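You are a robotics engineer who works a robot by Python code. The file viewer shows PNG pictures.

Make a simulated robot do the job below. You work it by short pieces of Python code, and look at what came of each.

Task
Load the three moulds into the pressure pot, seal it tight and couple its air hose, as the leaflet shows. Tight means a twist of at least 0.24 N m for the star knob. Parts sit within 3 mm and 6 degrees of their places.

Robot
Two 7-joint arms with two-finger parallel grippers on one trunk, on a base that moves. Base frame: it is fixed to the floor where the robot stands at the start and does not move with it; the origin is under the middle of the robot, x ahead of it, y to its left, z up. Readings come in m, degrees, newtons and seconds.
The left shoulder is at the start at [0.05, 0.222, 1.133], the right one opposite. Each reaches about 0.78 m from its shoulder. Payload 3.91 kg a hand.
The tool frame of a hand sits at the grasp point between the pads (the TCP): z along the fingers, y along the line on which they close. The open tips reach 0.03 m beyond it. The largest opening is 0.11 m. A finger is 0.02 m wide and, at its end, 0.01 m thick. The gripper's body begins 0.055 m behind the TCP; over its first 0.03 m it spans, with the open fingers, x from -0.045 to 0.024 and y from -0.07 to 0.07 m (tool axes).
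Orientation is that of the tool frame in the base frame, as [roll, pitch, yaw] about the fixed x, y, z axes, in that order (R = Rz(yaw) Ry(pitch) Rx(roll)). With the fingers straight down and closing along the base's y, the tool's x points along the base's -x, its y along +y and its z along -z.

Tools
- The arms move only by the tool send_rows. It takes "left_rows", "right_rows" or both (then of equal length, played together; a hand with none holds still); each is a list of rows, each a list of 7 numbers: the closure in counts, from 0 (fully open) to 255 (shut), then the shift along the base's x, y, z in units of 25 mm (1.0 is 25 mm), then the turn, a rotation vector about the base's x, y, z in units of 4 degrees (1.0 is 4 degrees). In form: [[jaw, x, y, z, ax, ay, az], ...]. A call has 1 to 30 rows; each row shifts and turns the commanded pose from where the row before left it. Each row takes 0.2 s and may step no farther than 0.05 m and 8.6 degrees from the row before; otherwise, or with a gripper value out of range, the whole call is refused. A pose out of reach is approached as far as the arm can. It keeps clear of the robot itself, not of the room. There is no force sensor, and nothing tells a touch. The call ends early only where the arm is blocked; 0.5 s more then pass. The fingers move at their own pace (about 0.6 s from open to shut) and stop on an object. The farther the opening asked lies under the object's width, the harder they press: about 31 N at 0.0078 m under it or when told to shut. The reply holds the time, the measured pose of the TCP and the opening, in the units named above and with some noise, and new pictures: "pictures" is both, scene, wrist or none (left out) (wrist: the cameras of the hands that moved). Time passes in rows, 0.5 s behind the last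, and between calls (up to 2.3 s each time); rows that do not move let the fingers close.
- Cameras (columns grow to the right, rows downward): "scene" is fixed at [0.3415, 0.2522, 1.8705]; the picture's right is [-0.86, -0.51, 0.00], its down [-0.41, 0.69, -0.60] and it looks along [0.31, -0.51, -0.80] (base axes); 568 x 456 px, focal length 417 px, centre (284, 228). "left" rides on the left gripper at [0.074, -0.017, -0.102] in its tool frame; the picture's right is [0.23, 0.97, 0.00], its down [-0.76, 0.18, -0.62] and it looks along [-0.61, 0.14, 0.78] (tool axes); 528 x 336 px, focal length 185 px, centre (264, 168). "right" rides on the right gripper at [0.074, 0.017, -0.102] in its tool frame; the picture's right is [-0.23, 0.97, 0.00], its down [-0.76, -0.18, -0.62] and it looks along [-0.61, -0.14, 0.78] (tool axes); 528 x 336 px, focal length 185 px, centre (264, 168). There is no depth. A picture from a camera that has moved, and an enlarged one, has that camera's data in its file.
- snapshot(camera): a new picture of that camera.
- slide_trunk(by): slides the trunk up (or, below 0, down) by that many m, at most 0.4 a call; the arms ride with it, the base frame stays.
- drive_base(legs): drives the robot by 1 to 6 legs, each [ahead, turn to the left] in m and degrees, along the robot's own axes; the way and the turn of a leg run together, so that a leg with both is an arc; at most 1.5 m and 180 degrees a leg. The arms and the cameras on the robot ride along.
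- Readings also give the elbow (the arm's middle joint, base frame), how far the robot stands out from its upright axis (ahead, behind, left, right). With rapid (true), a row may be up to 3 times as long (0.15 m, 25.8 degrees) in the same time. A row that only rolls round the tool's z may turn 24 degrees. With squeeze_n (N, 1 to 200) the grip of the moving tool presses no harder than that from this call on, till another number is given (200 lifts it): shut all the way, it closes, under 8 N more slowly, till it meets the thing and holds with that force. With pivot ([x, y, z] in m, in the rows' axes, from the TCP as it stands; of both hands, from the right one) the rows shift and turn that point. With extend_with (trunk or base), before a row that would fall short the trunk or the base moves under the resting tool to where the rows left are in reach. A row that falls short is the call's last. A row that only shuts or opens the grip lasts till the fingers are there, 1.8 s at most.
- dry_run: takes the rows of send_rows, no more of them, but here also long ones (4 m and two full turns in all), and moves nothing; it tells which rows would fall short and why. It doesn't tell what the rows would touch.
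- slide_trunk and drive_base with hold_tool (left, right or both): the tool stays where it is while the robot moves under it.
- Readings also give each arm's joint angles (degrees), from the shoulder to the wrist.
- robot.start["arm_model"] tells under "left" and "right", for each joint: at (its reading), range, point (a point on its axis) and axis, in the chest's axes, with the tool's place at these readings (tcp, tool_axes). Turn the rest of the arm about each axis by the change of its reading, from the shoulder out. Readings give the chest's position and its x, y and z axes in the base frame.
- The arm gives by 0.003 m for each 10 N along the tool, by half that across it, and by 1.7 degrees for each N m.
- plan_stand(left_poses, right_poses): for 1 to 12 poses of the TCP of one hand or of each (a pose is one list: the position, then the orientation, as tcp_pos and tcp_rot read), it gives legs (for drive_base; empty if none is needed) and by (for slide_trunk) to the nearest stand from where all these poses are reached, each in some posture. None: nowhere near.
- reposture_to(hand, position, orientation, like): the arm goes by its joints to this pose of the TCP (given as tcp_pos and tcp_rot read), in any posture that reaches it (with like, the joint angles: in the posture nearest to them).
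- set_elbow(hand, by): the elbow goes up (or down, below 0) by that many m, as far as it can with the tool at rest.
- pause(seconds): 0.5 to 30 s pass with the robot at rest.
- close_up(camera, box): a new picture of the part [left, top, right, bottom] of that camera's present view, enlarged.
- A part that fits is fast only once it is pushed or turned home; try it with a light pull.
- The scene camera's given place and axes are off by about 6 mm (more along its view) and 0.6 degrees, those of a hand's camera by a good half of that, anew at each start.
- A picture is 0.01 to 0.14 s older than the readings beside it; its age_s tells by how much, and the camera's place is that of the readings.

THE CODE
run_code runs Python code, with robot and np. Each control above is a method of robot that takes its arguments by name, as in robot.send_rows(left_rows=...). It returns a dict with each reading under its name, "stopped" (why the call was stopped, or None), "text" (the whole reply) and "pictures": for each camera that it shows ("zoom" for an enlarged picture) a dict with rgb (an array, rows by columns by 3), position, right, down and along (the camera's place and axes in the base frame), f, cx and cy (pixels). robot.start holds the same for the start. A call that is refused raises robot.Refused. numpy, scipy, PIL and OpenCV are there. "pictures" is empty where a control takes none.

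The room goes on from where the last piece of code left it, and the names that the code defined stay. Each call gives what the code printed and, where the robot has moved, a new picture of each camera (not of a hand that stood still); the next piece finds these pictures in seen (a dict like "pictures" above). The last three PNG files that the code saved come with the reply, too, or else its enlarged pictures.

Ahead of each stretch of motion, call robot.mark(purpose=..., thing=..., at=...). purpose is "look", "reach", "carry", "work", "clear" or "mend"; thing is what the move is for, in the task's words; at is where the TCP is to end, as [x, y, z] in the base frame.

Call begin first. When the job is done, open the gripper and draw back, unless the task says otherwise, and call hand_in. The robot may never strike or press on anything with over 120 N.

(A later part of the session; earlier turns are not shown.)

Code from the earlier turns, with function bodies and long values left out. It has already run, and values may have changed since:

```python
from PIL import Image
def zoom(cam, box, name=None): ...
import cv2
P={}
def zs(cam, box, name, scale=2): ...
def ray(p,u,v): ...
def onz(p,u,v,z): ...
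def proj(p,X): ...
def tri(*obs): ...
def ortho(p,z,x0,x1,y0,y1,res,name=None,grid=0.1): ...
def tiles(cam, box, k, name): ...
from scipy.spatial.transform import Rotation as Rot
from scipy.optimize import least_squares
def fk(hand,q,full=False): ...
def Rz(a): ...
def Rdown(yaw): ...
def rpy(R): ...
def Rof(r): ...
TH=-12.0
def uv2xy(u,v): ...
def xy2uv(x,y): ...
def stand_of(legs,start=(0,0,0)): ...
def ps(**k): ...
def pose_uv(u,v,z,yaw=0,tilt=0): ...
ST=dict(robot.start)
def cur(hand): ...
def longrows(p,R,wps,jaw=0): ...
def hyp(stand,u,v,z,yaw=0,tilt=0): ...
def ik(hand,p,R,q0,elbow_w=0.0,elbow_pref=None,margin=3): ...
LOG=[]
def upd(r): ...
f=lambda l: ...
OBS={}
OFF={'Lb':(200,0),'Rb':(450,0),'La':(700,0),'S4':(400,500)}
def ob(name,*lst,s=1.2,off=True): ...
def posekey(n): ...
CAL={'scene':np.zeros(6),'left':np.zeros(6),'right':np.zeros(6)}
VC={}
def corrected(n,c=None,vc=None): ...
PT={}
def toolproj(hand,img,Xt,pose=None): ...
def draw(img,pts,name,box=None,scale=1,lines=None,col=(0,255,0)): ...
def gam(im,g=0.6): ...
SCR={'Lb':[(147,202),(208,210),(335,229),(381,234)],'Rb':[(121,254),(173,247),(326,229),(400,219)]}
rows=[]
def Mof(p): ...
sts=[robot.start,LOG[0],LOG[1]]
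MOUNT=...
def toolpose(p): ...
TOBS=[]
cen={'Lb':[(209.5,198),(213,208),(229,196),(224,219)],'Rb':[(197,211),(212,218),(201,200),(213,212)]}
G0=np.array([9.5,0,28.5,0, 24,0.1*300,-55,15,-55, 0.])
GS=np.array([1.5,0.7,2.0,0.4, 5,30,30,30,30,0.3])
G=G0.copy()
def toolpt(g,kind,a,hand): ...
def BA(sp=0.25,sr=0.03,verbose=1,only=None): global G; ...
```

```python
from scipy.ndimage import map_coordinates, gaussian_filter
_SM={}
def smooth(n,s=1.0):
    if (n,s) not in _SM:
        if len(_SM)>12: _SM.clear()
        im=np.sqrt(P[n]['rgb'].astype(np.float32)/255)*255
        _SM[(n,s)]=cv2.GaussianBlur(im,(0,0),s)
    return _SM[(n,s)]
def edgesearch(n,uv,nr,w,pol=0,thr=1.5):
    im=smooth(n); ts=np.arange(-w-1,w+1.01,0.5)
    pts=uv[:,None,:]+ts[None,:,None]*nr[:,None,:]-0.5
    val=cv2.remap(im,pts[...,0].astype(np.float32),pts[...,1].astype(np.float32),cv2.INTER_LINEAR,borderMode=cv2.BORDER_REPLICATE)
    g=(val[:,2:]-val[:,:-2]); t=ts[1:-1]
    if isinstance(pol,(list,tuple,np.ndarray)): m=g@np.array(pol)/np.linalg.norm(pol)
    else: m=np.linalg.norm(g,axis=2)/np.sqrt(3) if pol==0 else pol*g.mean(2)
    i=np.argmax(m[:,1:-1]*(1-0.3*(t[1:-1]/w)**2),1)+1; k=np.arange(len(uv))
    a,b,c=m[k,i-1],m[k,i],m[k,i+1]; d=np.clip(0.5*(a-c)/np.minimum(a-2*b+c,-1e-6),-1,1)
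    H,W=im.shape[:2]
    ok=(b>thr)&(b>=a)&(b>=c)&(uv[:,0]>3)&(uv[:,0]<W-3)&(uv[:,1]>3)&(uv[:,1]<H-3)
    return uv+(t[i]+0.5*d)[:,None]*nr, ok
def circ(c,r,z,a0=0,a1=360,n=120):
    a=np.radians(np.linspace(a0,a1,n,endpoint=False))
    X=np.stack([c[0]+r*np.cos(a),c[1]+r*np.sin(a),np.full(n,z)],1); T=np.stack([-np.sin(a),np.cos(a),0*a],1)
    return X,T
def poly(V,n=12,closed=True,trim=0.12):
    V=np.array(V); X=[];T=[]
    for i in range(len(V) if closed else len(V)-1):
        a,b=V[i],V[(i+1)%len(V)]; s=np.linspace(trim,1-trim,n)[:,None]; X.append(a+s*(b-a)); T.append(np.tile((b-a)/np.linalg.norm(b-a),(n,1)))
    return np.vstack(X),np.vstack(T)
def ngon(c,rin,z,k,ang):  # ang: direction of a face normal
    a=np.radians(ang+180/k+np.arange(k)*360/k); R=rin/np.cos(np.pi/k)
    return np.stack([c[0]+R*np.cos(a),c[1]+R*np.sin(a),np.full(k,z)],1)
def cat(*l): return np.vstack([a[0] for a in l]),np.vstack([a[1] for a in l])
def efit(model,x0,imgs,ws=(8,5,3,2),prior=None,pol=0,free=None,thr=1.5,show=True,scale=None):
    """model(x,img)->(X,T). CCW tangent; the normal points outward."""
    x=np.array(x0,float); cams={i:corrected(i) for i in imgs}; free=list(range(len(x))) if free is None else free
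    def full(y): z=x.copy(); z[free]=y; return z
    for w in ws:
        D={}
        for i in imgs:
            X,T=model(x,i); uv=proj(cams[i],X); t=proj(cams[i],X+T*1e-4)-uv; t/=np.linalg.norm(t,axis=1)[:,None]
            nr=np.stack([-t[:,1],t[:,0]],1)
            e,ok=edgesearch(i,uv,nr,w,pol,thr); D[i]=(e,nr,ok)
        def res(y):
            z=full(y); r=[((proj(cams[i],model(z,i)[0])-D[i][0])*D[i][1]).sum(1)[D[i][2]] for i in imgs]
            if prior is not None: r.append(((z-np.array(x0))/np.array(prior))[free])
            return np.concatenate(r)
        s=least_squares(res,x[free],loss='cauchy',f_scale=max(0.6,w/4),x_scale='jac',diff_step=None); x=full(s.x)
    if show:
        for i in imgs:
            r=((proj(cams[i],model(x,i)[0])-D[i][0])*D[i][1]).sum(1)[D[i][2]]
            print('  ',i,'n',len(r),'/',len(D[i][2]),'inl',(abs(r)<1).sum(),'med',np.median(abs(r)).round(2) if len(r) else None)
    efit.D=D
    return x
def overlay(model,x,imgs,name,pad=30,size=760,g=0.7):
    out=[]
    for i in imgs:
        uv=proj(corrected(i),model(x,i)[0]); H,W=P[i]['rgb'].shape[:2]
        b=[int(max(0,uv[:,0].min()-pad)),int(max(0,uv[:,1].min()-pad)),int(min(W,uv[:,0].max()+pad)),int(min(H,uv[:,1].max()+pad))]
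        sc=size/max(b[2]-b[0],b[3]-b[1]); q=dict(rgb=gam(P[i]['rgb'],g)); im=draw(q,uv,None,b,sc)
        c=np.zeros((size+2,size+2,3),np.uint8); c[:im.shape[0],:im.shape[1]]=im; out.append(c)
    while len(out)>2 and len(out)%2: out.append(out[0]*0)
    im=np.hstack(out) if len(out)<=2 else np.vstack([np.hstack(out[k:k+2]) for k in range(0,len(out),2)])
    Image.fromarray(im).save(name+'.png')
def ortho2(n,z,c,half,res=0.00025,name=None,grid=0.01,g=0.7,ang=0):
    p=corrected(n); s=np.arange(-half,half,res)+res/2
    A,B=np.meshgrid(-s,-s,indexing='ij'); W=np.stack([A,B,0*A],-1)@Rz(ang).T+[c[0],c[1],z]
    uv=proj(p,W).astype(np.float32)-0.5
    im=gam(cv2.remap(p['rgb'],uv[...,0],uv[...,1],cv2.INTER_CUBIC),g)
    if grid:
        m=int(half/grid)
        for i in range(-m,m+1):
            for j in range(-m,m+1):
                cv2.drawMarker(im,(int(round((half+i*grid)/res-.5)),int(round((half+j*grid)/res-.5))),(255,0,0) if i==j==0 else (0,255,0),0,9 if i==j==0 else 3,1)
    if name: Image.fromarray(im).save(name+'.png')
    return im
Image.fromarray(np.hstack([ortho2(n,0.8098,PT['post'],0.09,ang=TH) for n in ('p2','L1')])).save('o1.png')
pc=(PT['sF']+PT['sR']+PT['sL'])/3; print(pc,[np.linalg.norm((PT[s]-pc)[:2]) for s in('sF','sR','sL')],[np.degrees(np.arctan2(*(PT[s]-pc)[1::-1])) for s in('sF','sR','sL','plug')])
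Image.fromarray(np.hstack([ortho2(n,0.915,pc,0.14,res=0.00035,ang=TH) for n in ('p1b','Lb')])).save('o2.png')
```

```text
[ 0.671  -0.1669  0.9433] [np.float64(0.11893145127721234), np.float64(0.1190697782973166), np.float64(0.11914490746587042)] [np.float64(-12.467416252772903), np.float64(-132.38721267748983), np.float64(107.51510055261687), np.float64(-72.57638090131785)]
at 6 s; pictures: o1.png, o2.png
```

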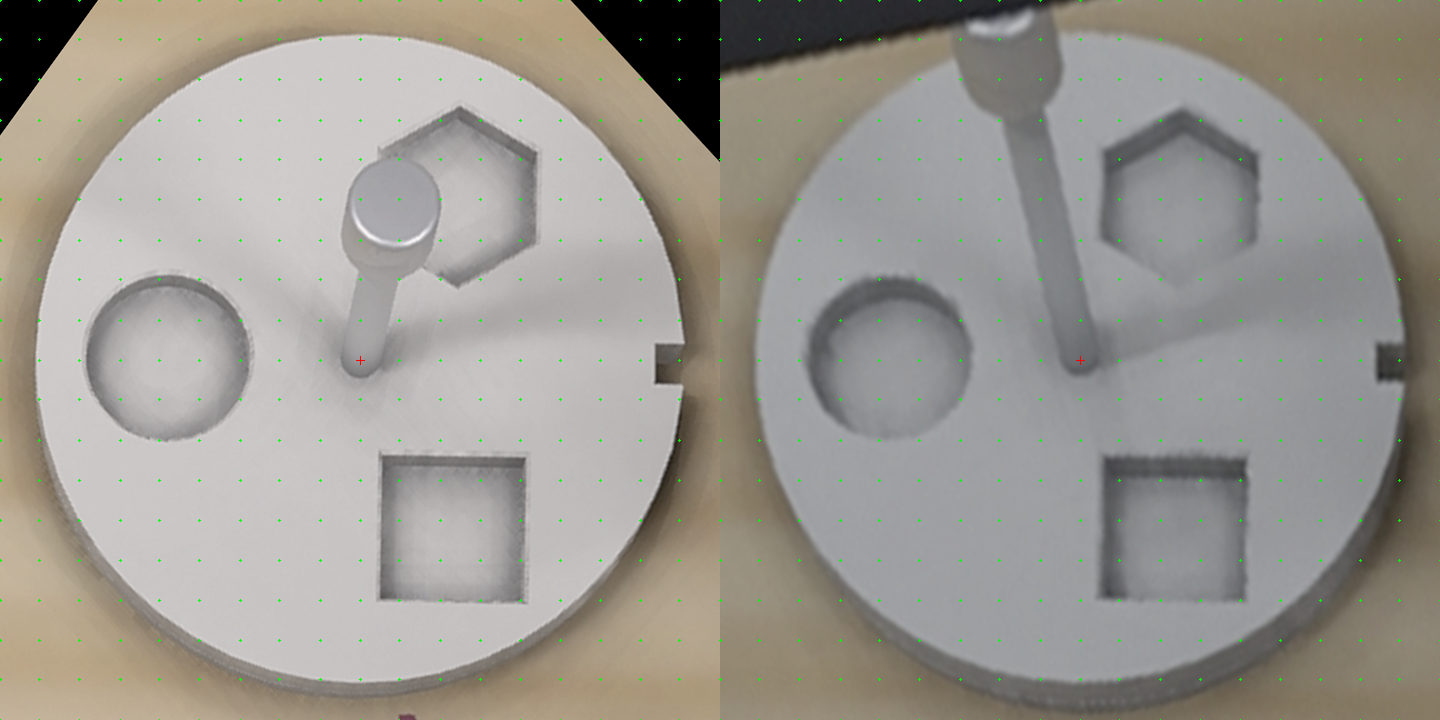

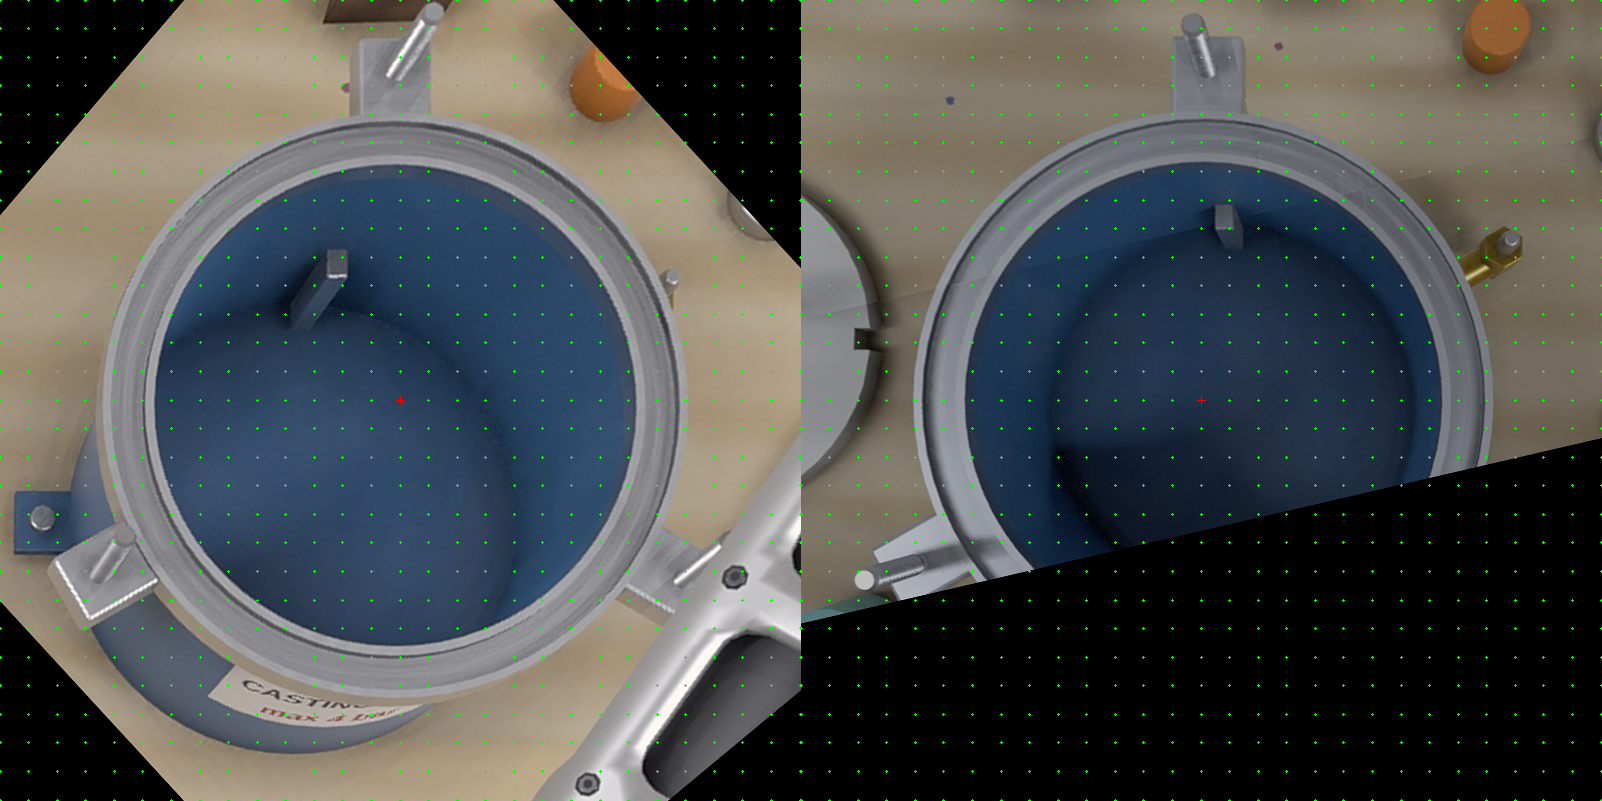

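```python
m=lambda x,i: circ(x[:2],x[2],x[3])
xin=efit(m,[*pc[:2],0.084,0.912],['p1b','Lb','La','L2','Rb'],ws=(8,5,3,2),pol=0); print('inner',xin)
xout=efit(m,[*pc[:2],0.103,xin[3]],['p1b','Lb','La','L2','Rb'],ws=(3,2,2),pol=0); print('outer',xout)
def traym(x,i):
    c=x[:2]; z=x[2]; a=x[3]; R=Rz(a)[:2,:2]
    return cat(circ(c,x[4],z,a+6,a+354,100),circ(c+R@[-x[5],0],x[6],z,n=40),
       poly(ngon(c+R@[x[5]*.5,-x[5]*.866],x[7],z,4,a),10),poly(ngon(c+R@[x[5]*.5,x[5]*.866],x[8],z,6,a),6),
       poly([[*(c+R@p),z] for p in ([0.0808,-x[9]],[x[10],-x[9]],[x[10],x[9]],[0.0808,x[9]])],5,False,0.2))
xt=efit(traym,[*PT['post'][:2],0.8098,TH-90.5,0.081,0.048,0.0205,0.018,0.0195,0.005,0.074],['p2','L1','Lb'],ws=(4,3,2,2)); print(xt)
overlay(traym,xt,['p2','Lb'],'o1')
Image.fromarray(np.vstack([np.hstack([ortho2(n,xin[3],pc+Rz(-12.45)@[0.095,0,0],0.035,res=0.0001,ang=-12.45,grid=0.005) for n in ('p1b','Lb')]),np.hstack([ortho2(n,0.842,pc+Rz(-12.45)@[0.078,0,0],0.035,res=0.0001,ang=-12.45,grid=0.005,g=0.5) for n in ('p1b','Lb')])])).save('o2.png')
```

```text
p1b n 96 / 120 inl 96 med 0.2
   Lb n 67 / 120 inl 67 med 0.31
   La n 55 / 120 inl 43 med 0.61
   L2 n 51 / 120 inl 49 med 0.3
   Rb n 24 / 120 inl 24 med 0.2
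inner [ 0.6711 -0.1671  0.0847  0.9103]
   p1b n 101 / 120 inl 101 med 0.18
   Lb n 65 / 120 inl 64 med 0.32
   La n 48 / 120 inl 43 med 0.56
   L2 n 53 / 120 inl 50 med 0.4
   Rb n 35 / 120 inl 34 med 0.12
outer [ 0.6711 -0.1671  0.1029  0.9104]
   p2 n 135 / 231 inl 118 med 0.29
   L1 n 124 / 231 inl 103 med 0.41
   Lb n 165 / 231 inl 153 med 0.19
[   0.7557    0.0689    0.8094 -103.0021    0.0812    0.048     0.0205
    0.018     0.0195    0.0049    0.0739]
at 6 s; pictures: o1.png, o2.png
```

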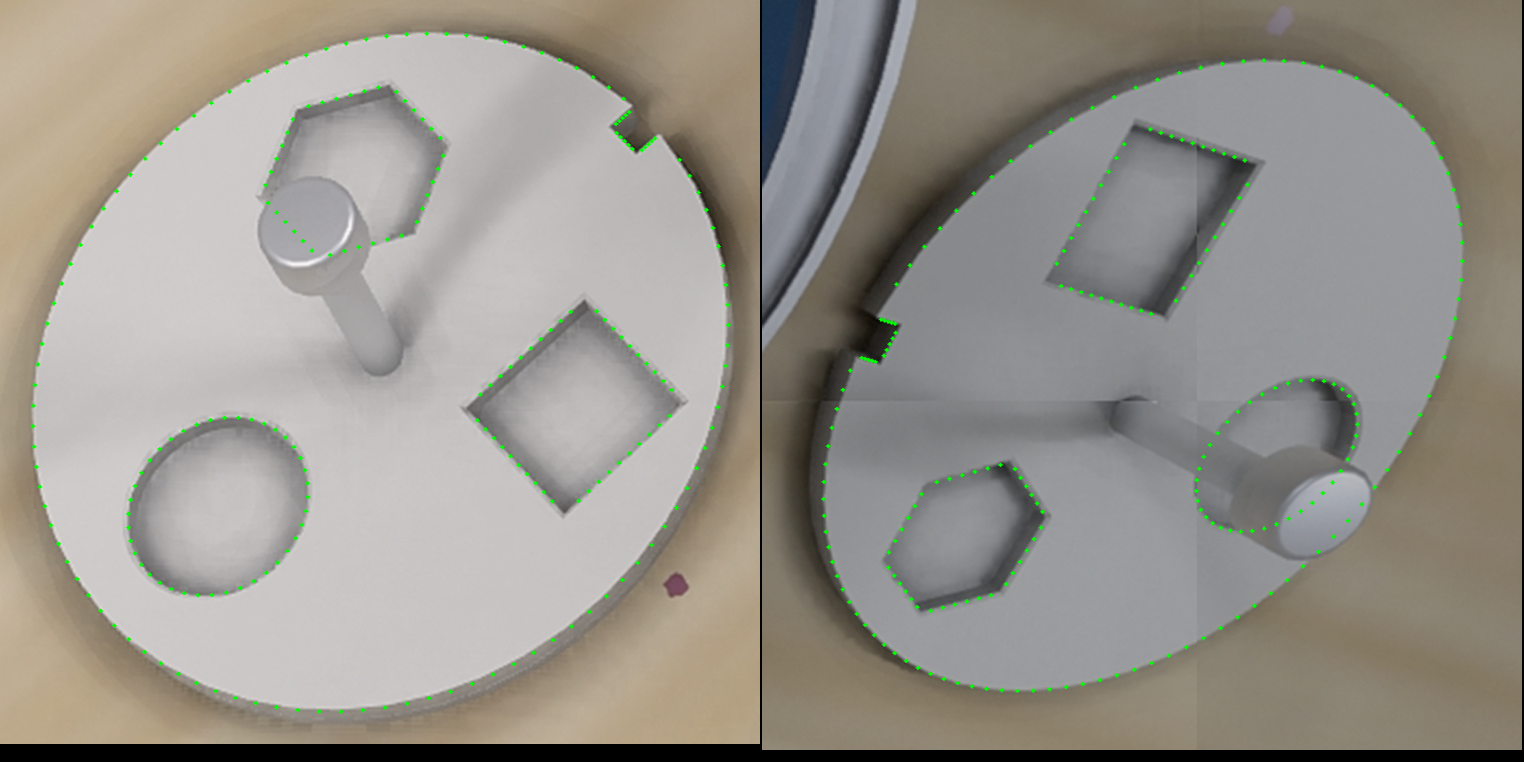

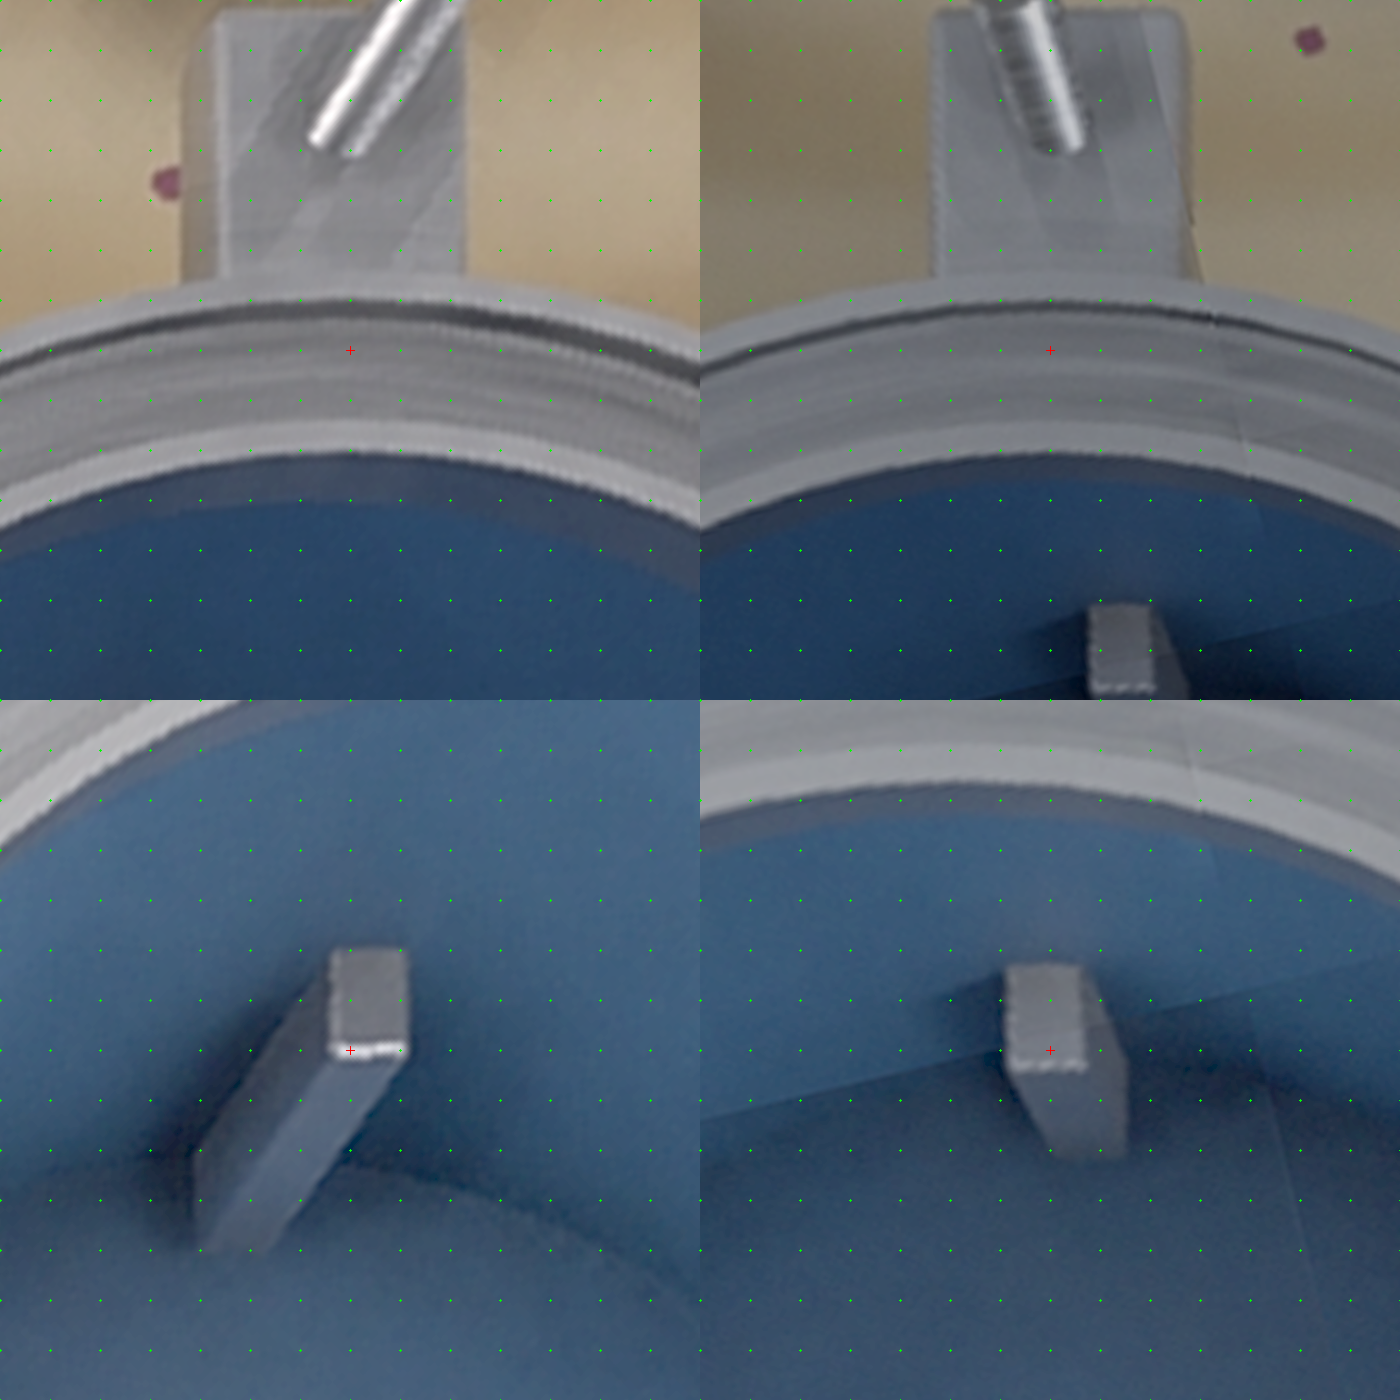

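```python
PC=np.array([0.6711,-0.1671,0.9103]); PA=-12.45; ZT=0.7984
CP={}
def campose(hand):
    p=dict(robot.snapshot(camera=hand)['pictures'][hand]); p['cam']=hand
    return toolpose(p)
def params(R,yawref=0):
    z=R[:,2]; ax=np.cross([0,0,-1.],z); s=np.linalg.norm(ax)
    tv=ax/s*np.degrees(np.arctan2(s,-z[2])) if s>1e-9 else np.zeros(3)
    R0=Rot.from_rotvec(-tv,degrees=True).as_matrix()@R
    yaw=np.degrees(np.arctan2(-R0[1,0],-R0[0,0])); yaw+=360*np.round((yawref-yaw)/360)
    return yaw,tv[:2]
def Rpar(yaw,tv=(0,0)): return Rot.from_rotvec([tv[0],tv[1],0],degrees=True).as_matrix()@Rdown(yaw)
YAW={'left':-12.,'right':-12.}; JAW={'left':0.,'right':0.}
def jw(w): return float(np.clip(255*(1-w/0.11),0,255))
def state(hand):
    p,R=campose(hand); y,tv=params(R,YAW[hand]); YAW[hand]=y
    return np.array([*p,y,*tv,JAW[hand]])
def W(p=None,yaw=None,tv=None,jaw=None,v=0.2,w=38,dp=None,dyaw=None): return dict(p=p,yaw=yaw,tv=tv,jaw=jaw,v=v,w=w,dp=dp,dyaw=dyaw)
def plan(s0,wps,sm=2.0):
    S=[s0.copy()]; T=[0]
    for k in wps:
        s=S[-1].copy()
        if k['p'] is not None: s[:3]=k['p']
        if k['dp'] is not None: s[:3]+=k['dp']
        if k['yaw'] is not None: s[3]=k['yaw']
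        if k['dyaw'] is not None: s[3]+=k['dyaw']
        if k['tv'] is not None: s[4:6]=k['tv']
        if k['jaw'] is not None: s[6]=k['jaw']
        d=s-S[-1]; T.append(T[-1]+max(np.linalg.norm(d[:3])/k['v'],np.linalg.norm(d[3:6])/k['w'],0.05)/0.2); S.append(s)
    S=np.array(S); T=np.array(T); n=int(np.ceil(T[-1]+sm-1e-6)); T=T*(n-sm)/T[-1]
    off=np.linspace(-sm,0,21)
    path=np.array([[np.interp(t+off,T,S[:,j]).mean() for j in range(7)] for t in range(n+1)])
    return path
def torows(path):
    rows=[]
    for a,b in zip(path[:-1],path[1:]):
        rv=Rot.from_matrix(Rpar(b[3],b[4:6])@Rpar(a[3],a[4:6]).T).as_rotvec(degrees=True)
        rows.append([int(round(b[6]))]+[float(x) for x in (b[:3]-a[:3])/0.025]+[float(x) for x in rv/4])
    return rows
def brief(hand):
    s=state(hand)
    print(hand,'t',ST['time'],'tcp',s[:3],'yaw %.2f'%s[3],'tilt',s[4:6].round(2),'read',ST[hand+'_tcp_pos'],ST[hand+'_tcp_rot'],'w',ST[hand+'_grip_width'],'q',ST[hand+'_joint angles'],'elbow',ST[hand+'_elbow'],'chest',ST['chest position'],'stopped',ST.get('stopped'))
    return s
def go(hand,wps,sm=2.0,dry=False,check=True,extra=(),**kw):
    s0=state(hand); path=plan(s0,wps,sm); rows=torows(path)+list(extra)
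    if check or dry:
        rr=rows
        if len(rr)>30:
            idx=np.unique(np.linspace(0,len(path)-1,29).round().astype(int)); rr=torows(path[idx])
        t=robot.dry_run(**{hand+'_rows':rr})
        bad=[k for k in t if 'short' in k]
        if dry or (bad and 'row' in str(t[bad[0]])): 
            print('DRY',len(rows),t['text']); return None
    for i in range(0,len(rows),30):
        r=upd(robot.send_rows(**{hand+'_rows':rows[i:i+30]},pictures='none',**kw))
        JAW[hand]=rows[min(i+30,len(rows))-1][0]
        if r['stopped']: print('STOPPED',r['text']); break
    YAW[hand]=path[-1][3]
    s=brief(hand); print('  rows',len(rows),'err mm',((s[:3]-path[-1][:3])*1000).round(2),'deg',(s[3:6]-path[-1][3:6]).round(2))
    return s
print(state('left'),state('right'))
go('left',[W([0.7557,0.0689,0.975],15,(0,0),jw(0.06))],dry=True)
```

```text
[  0.7286  -0.2063   1.1366 -12.1783   0.0001  -0.0115   0.    ] [  0.5331  -0.5535   1.0819 -12.2491   0.0499  -0.0168   0.    ]
DRY 11 every row is in reach
at 6 s; pictures: scene
```

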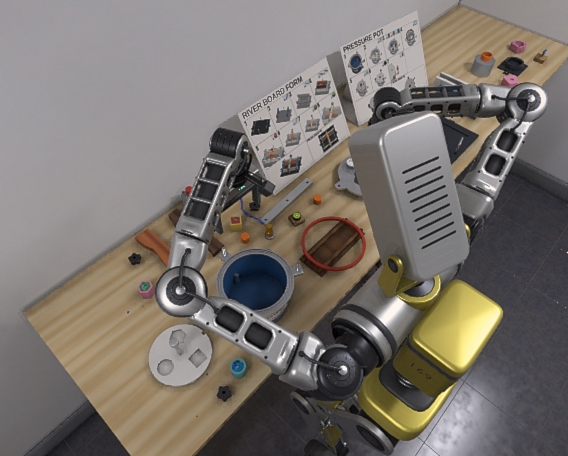

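```python
def go(hand,wps,sm=2.0,dry=False,check=True,extra=(),**kw):
    s0=state(hand); path=plan(s0,wps,sm); rows=torows(path)+list(extra)
    if check or dry:
        rr=rows
        if len(rr)>30:
            idx=np.unique(np.linspace(0,len(path)-1,29).round().astype(int)); rr=torows(path[idx])
        t=robot.dry_run(**{hand+'_rows':rr})['text']
        if dry or 'every row is in reach' not in t:
            print('DRY',len(rows),t)
            if dry: return None
            raise RuntimeError('not in reach')
    for i in range(0,len(rows),30):
        r=upd(robot.send_rows(**{hand+'_rows':rows[i:i+30]},pictures='none',**kw))
        JAW[hand]=rows[min(i+30,len(rows))-1][0]
        if r['stopped']: print('STOPPED',r['text']); break
    YAW[hand]=path[-1][3]
    s=brief(hand); print('  rows',len(rows),'err mm',((s[:3]-path[-1][:3])*1000).round(2),'deg',(s[3:6]-path[-1][3:6]).round(2))
    if r['stopped']: raise RuntimeError('stopped')
    return s
robot.mark(purpose='reach',thing='tray',at=[0.7557,0.0689,0.895])
go('left',[W([0.7557,0.0689,0.965],15,(0,0),jw(0.06))])
tiles('left',[0,0,528,252],4,'Lc')
Image.fromarray(P['Lc']['rgb'][0:1000,200:2000]).save('Lc.png')
overlay(traym,xt,['Lc'],'o1',size=1000)
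```

```text
left t 8.7 tcp [0.7553 0.0692 0.9636] yaw 15.05 tilt [-0.36  0.19] read [0.7558, 0.07, 0.9653] [-179.7, -0.2, -165.0] w 0.0608 q [97.3, 72.1, -94.6, 106.2, -86.9, 91.5, -118.8] elbow [0.5431, 0.2649, 1.1484] chest [0.2797, -0.1886, 1.1324] stopped None
  rows 11 err mm [-0.38  0.34 -1.44] deg [ 0.05 -0.36  0.19]
at 9 s; pictures: scene, left, Lc.png, o1.png
```

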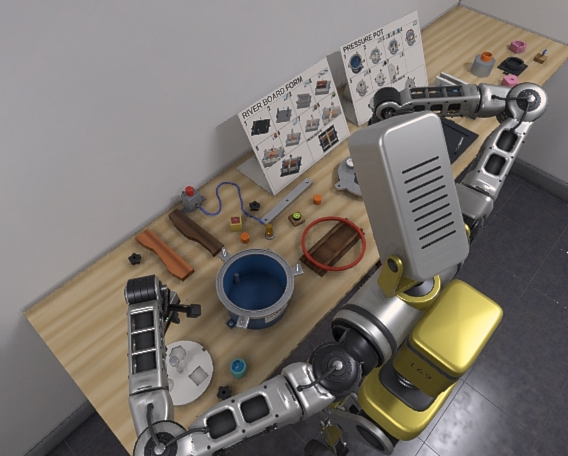

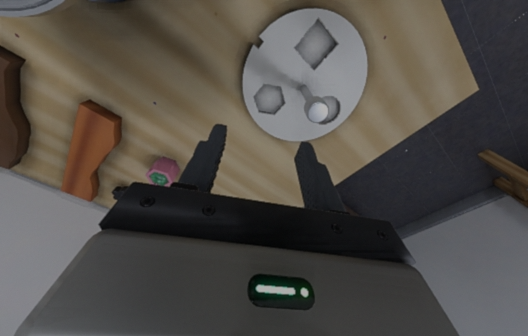

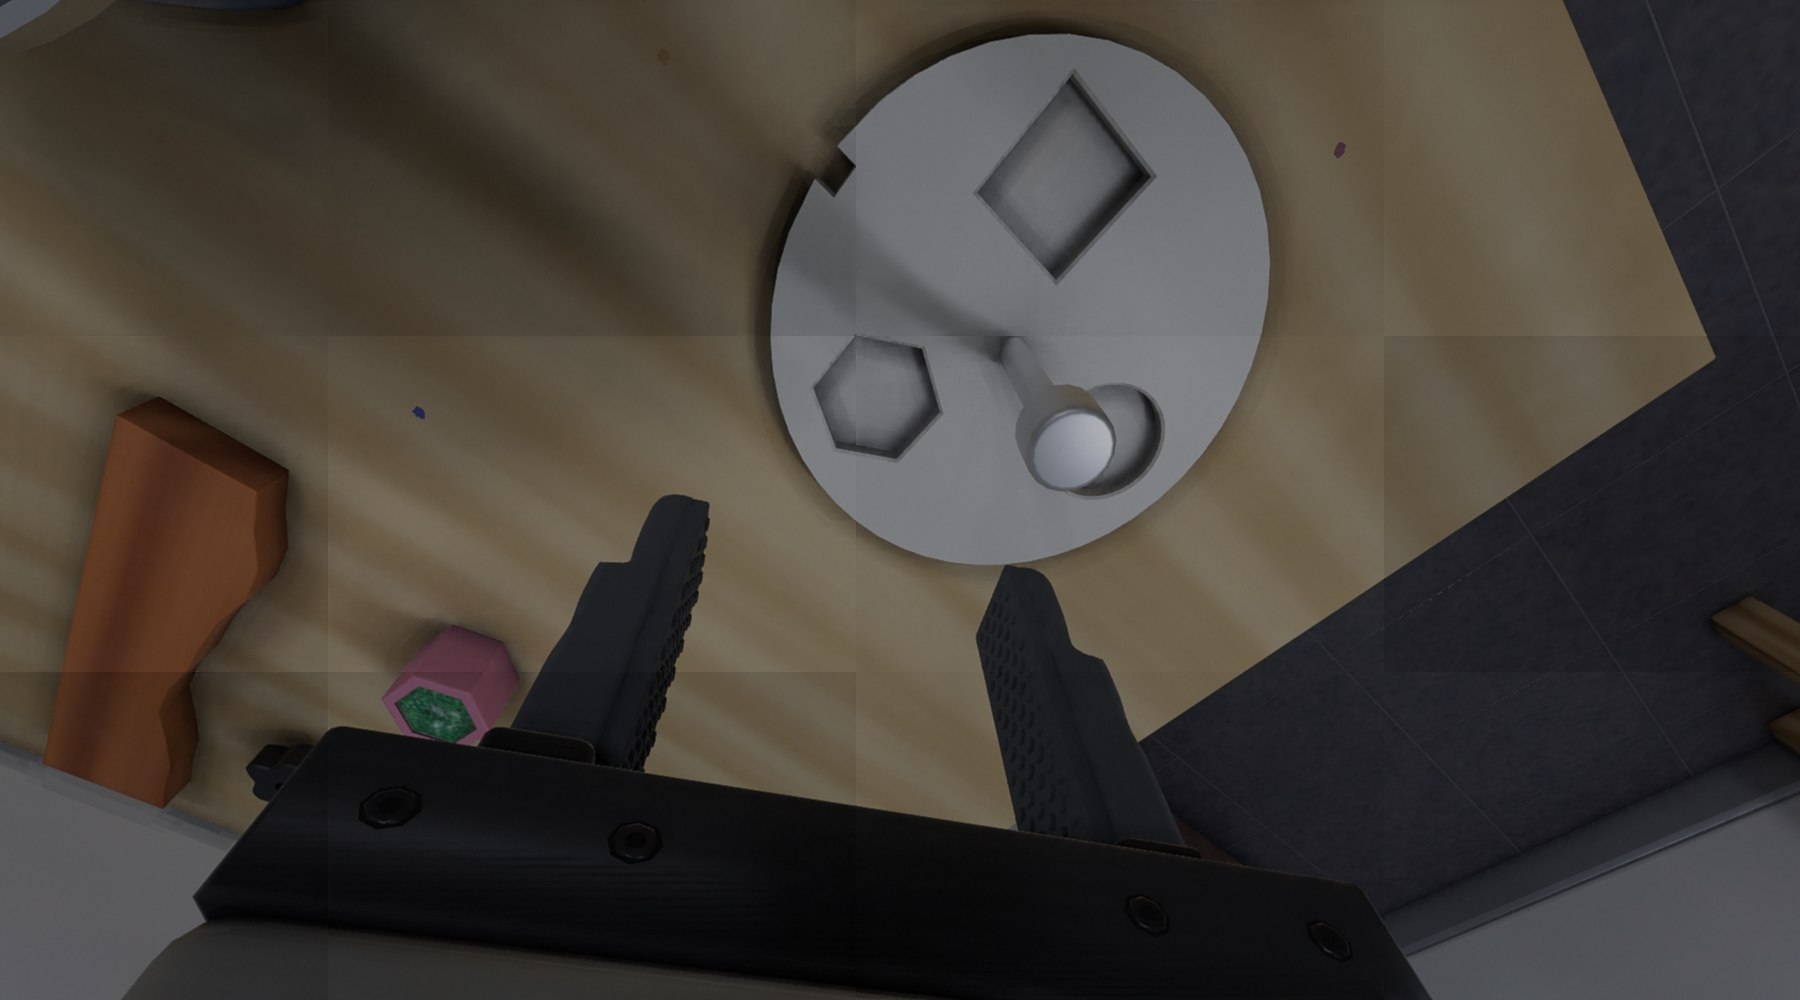

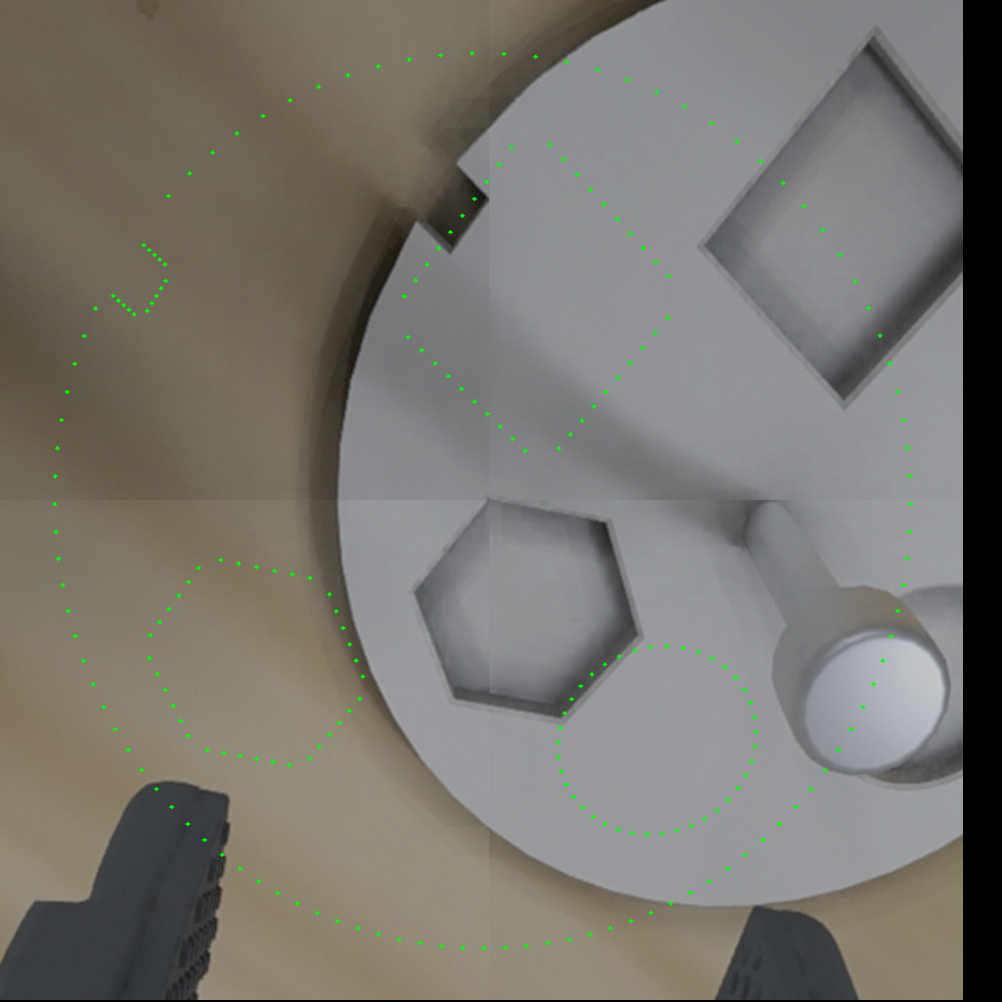

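```python
OFF['Lc']=(200,0)
print(proj(corrected('Lc'),[PT['t_sp2'],PT['t_sp7']])-[200,0])
print(onz(corrected('Lc'),1073+200,449,0.8963))
tiles('scene',[0,0,568,456],4,'S4b')
Image.fromarray(P['S4b']['rgb'][500:1700,400:1800]).save('s4.png')
c=onz(corrected('Lc'),1073+200,449,0.8963)
xt2=efit(traym,[c[0],c[1],*xt[2:]],['Lc'],ws=(14,8,4,2),free=[0,1,3]); print(xt2)
overlay(traym,xt2,['Lc','S4b'],'o1')
```

```text
[[ 416.4637  413.6062]
 [1339.6312  153.1942]]
[0.72   0.1105 0.8963]
   Lc n 139 / 231 inl 102 med 0.44
[   0.7208    0.1109    0.8094 -102.3336    0.0812    0.048     0.0205
    0.018     0.0195    0.0049    0.0739]
at 9 s; pictures: s4.png, o1.png
```

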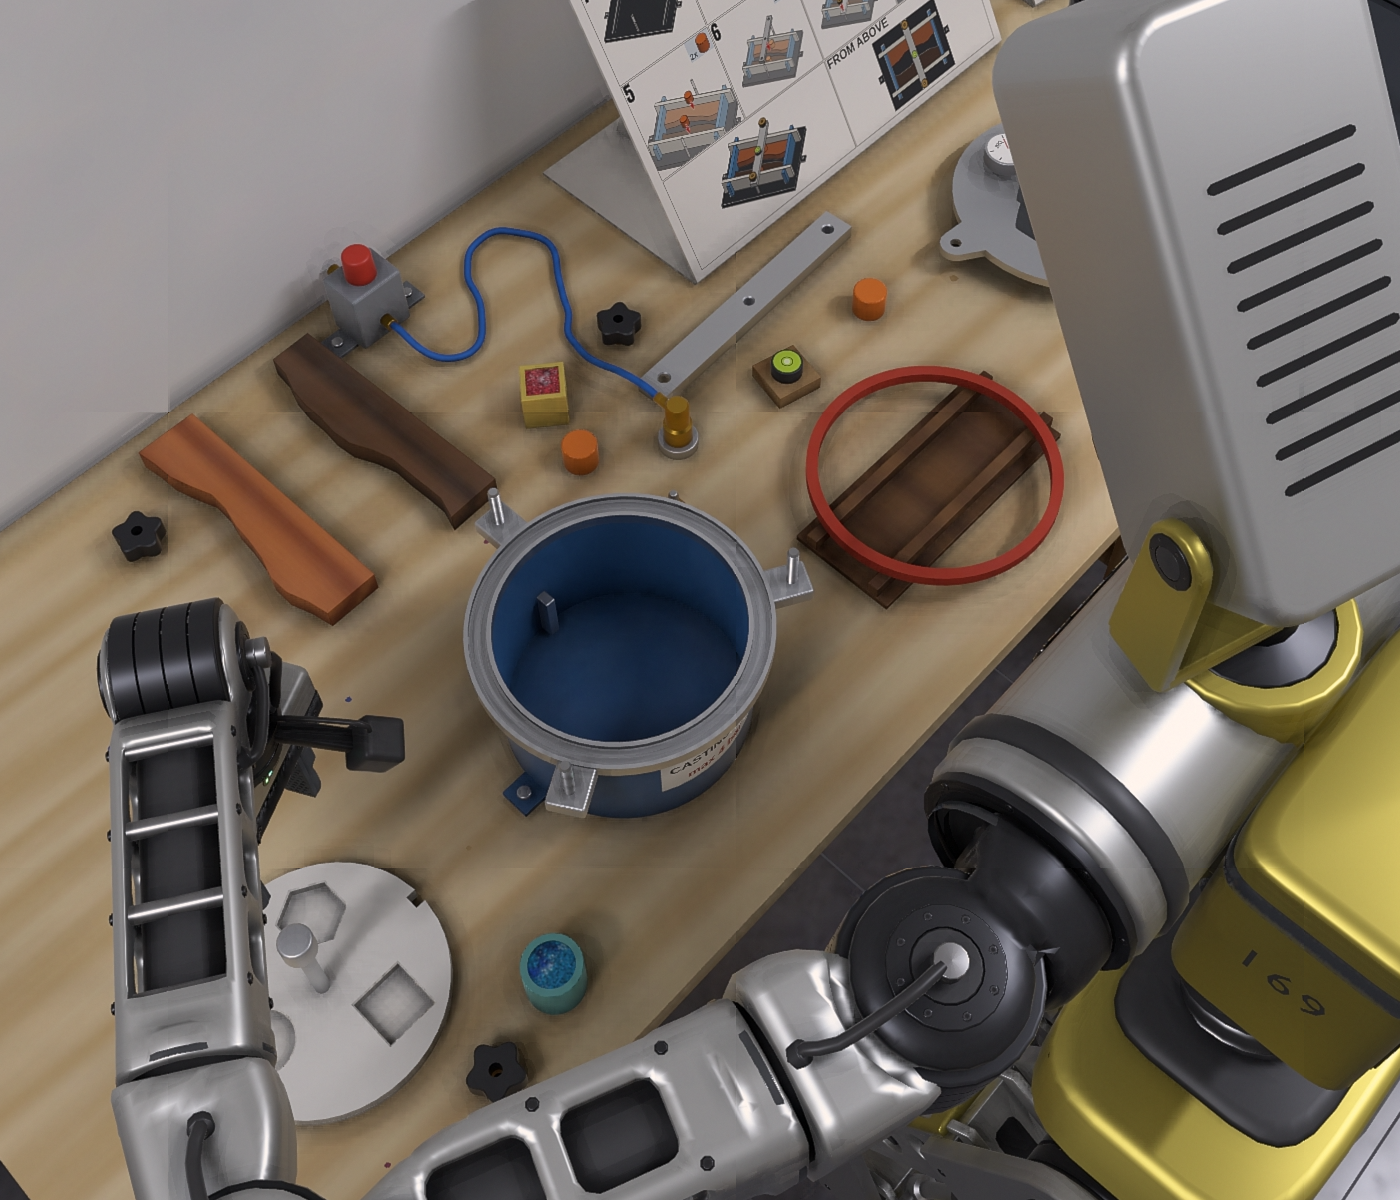

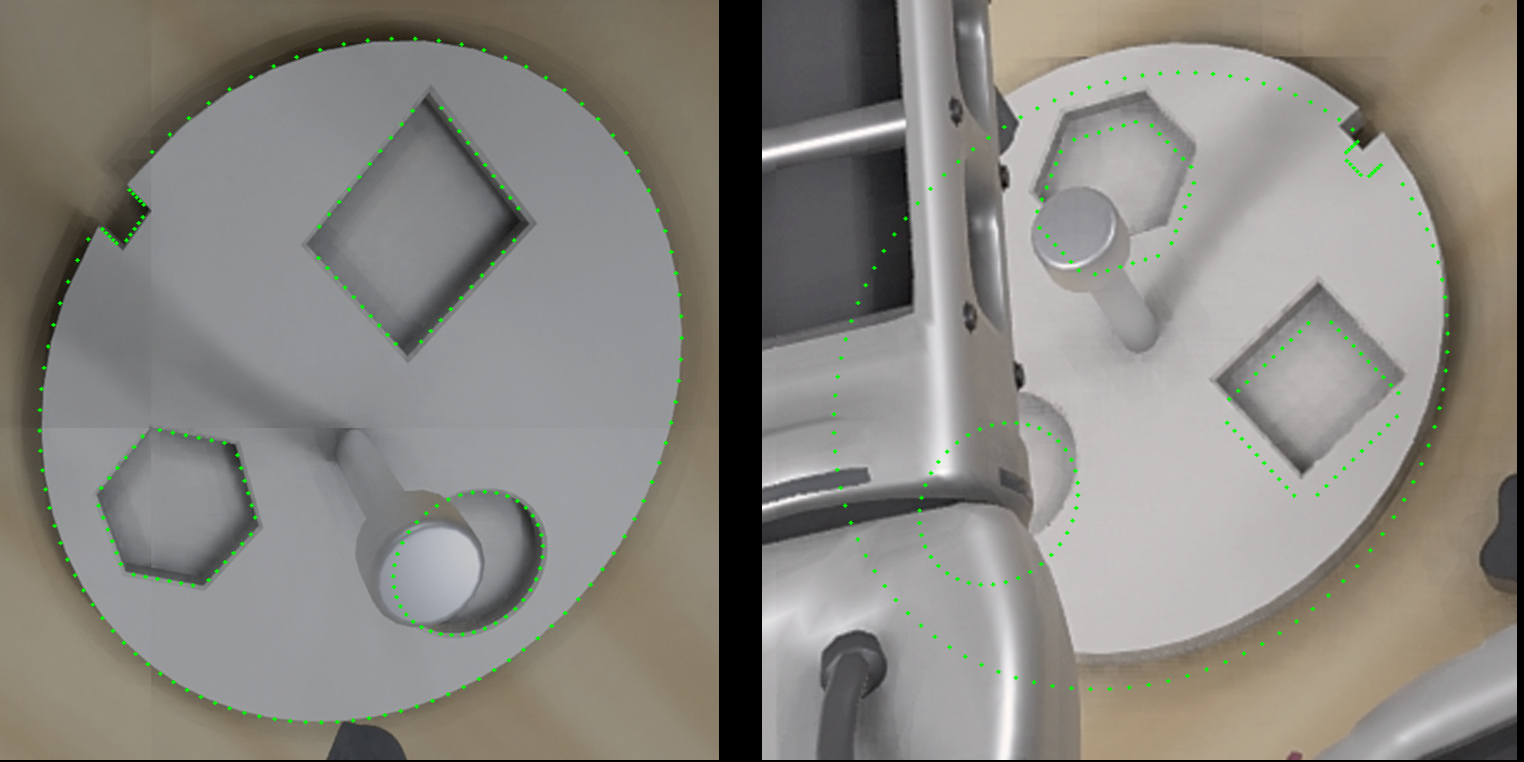

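```python
r=upd(robot.pause(seconds=1.0)); brief('left')
tiles('left',[0,0,528,252],4,'Ld'); zs('scene',[140,330,250,430],'p2b')
print(P['Ld']['age_s'],P['p2b']['age_s'])
Image.fromarray(P['Ld']['rgb'][0:1000,200:2000]).save('Ld.png')
```

```text
left t 9.8 tcp [0.7555 0.069  0.9638] yaw 15.02 tilt [-0.32  0.18] read [0.756, 0.0698, 0.9654] [-179.7, -0.1, -165.0] w 0.0608 q [97.3, 72.0, -94.6, 106.2, -86.9, 91.5, -118.8] elbow [0.5431, 0.2649, 1.1484] chest [0.2797, -0.1886, 1.1323] stopped None
0.049 0.121
at 10 s; pictures: scene, p2b.png, Ld.png
```

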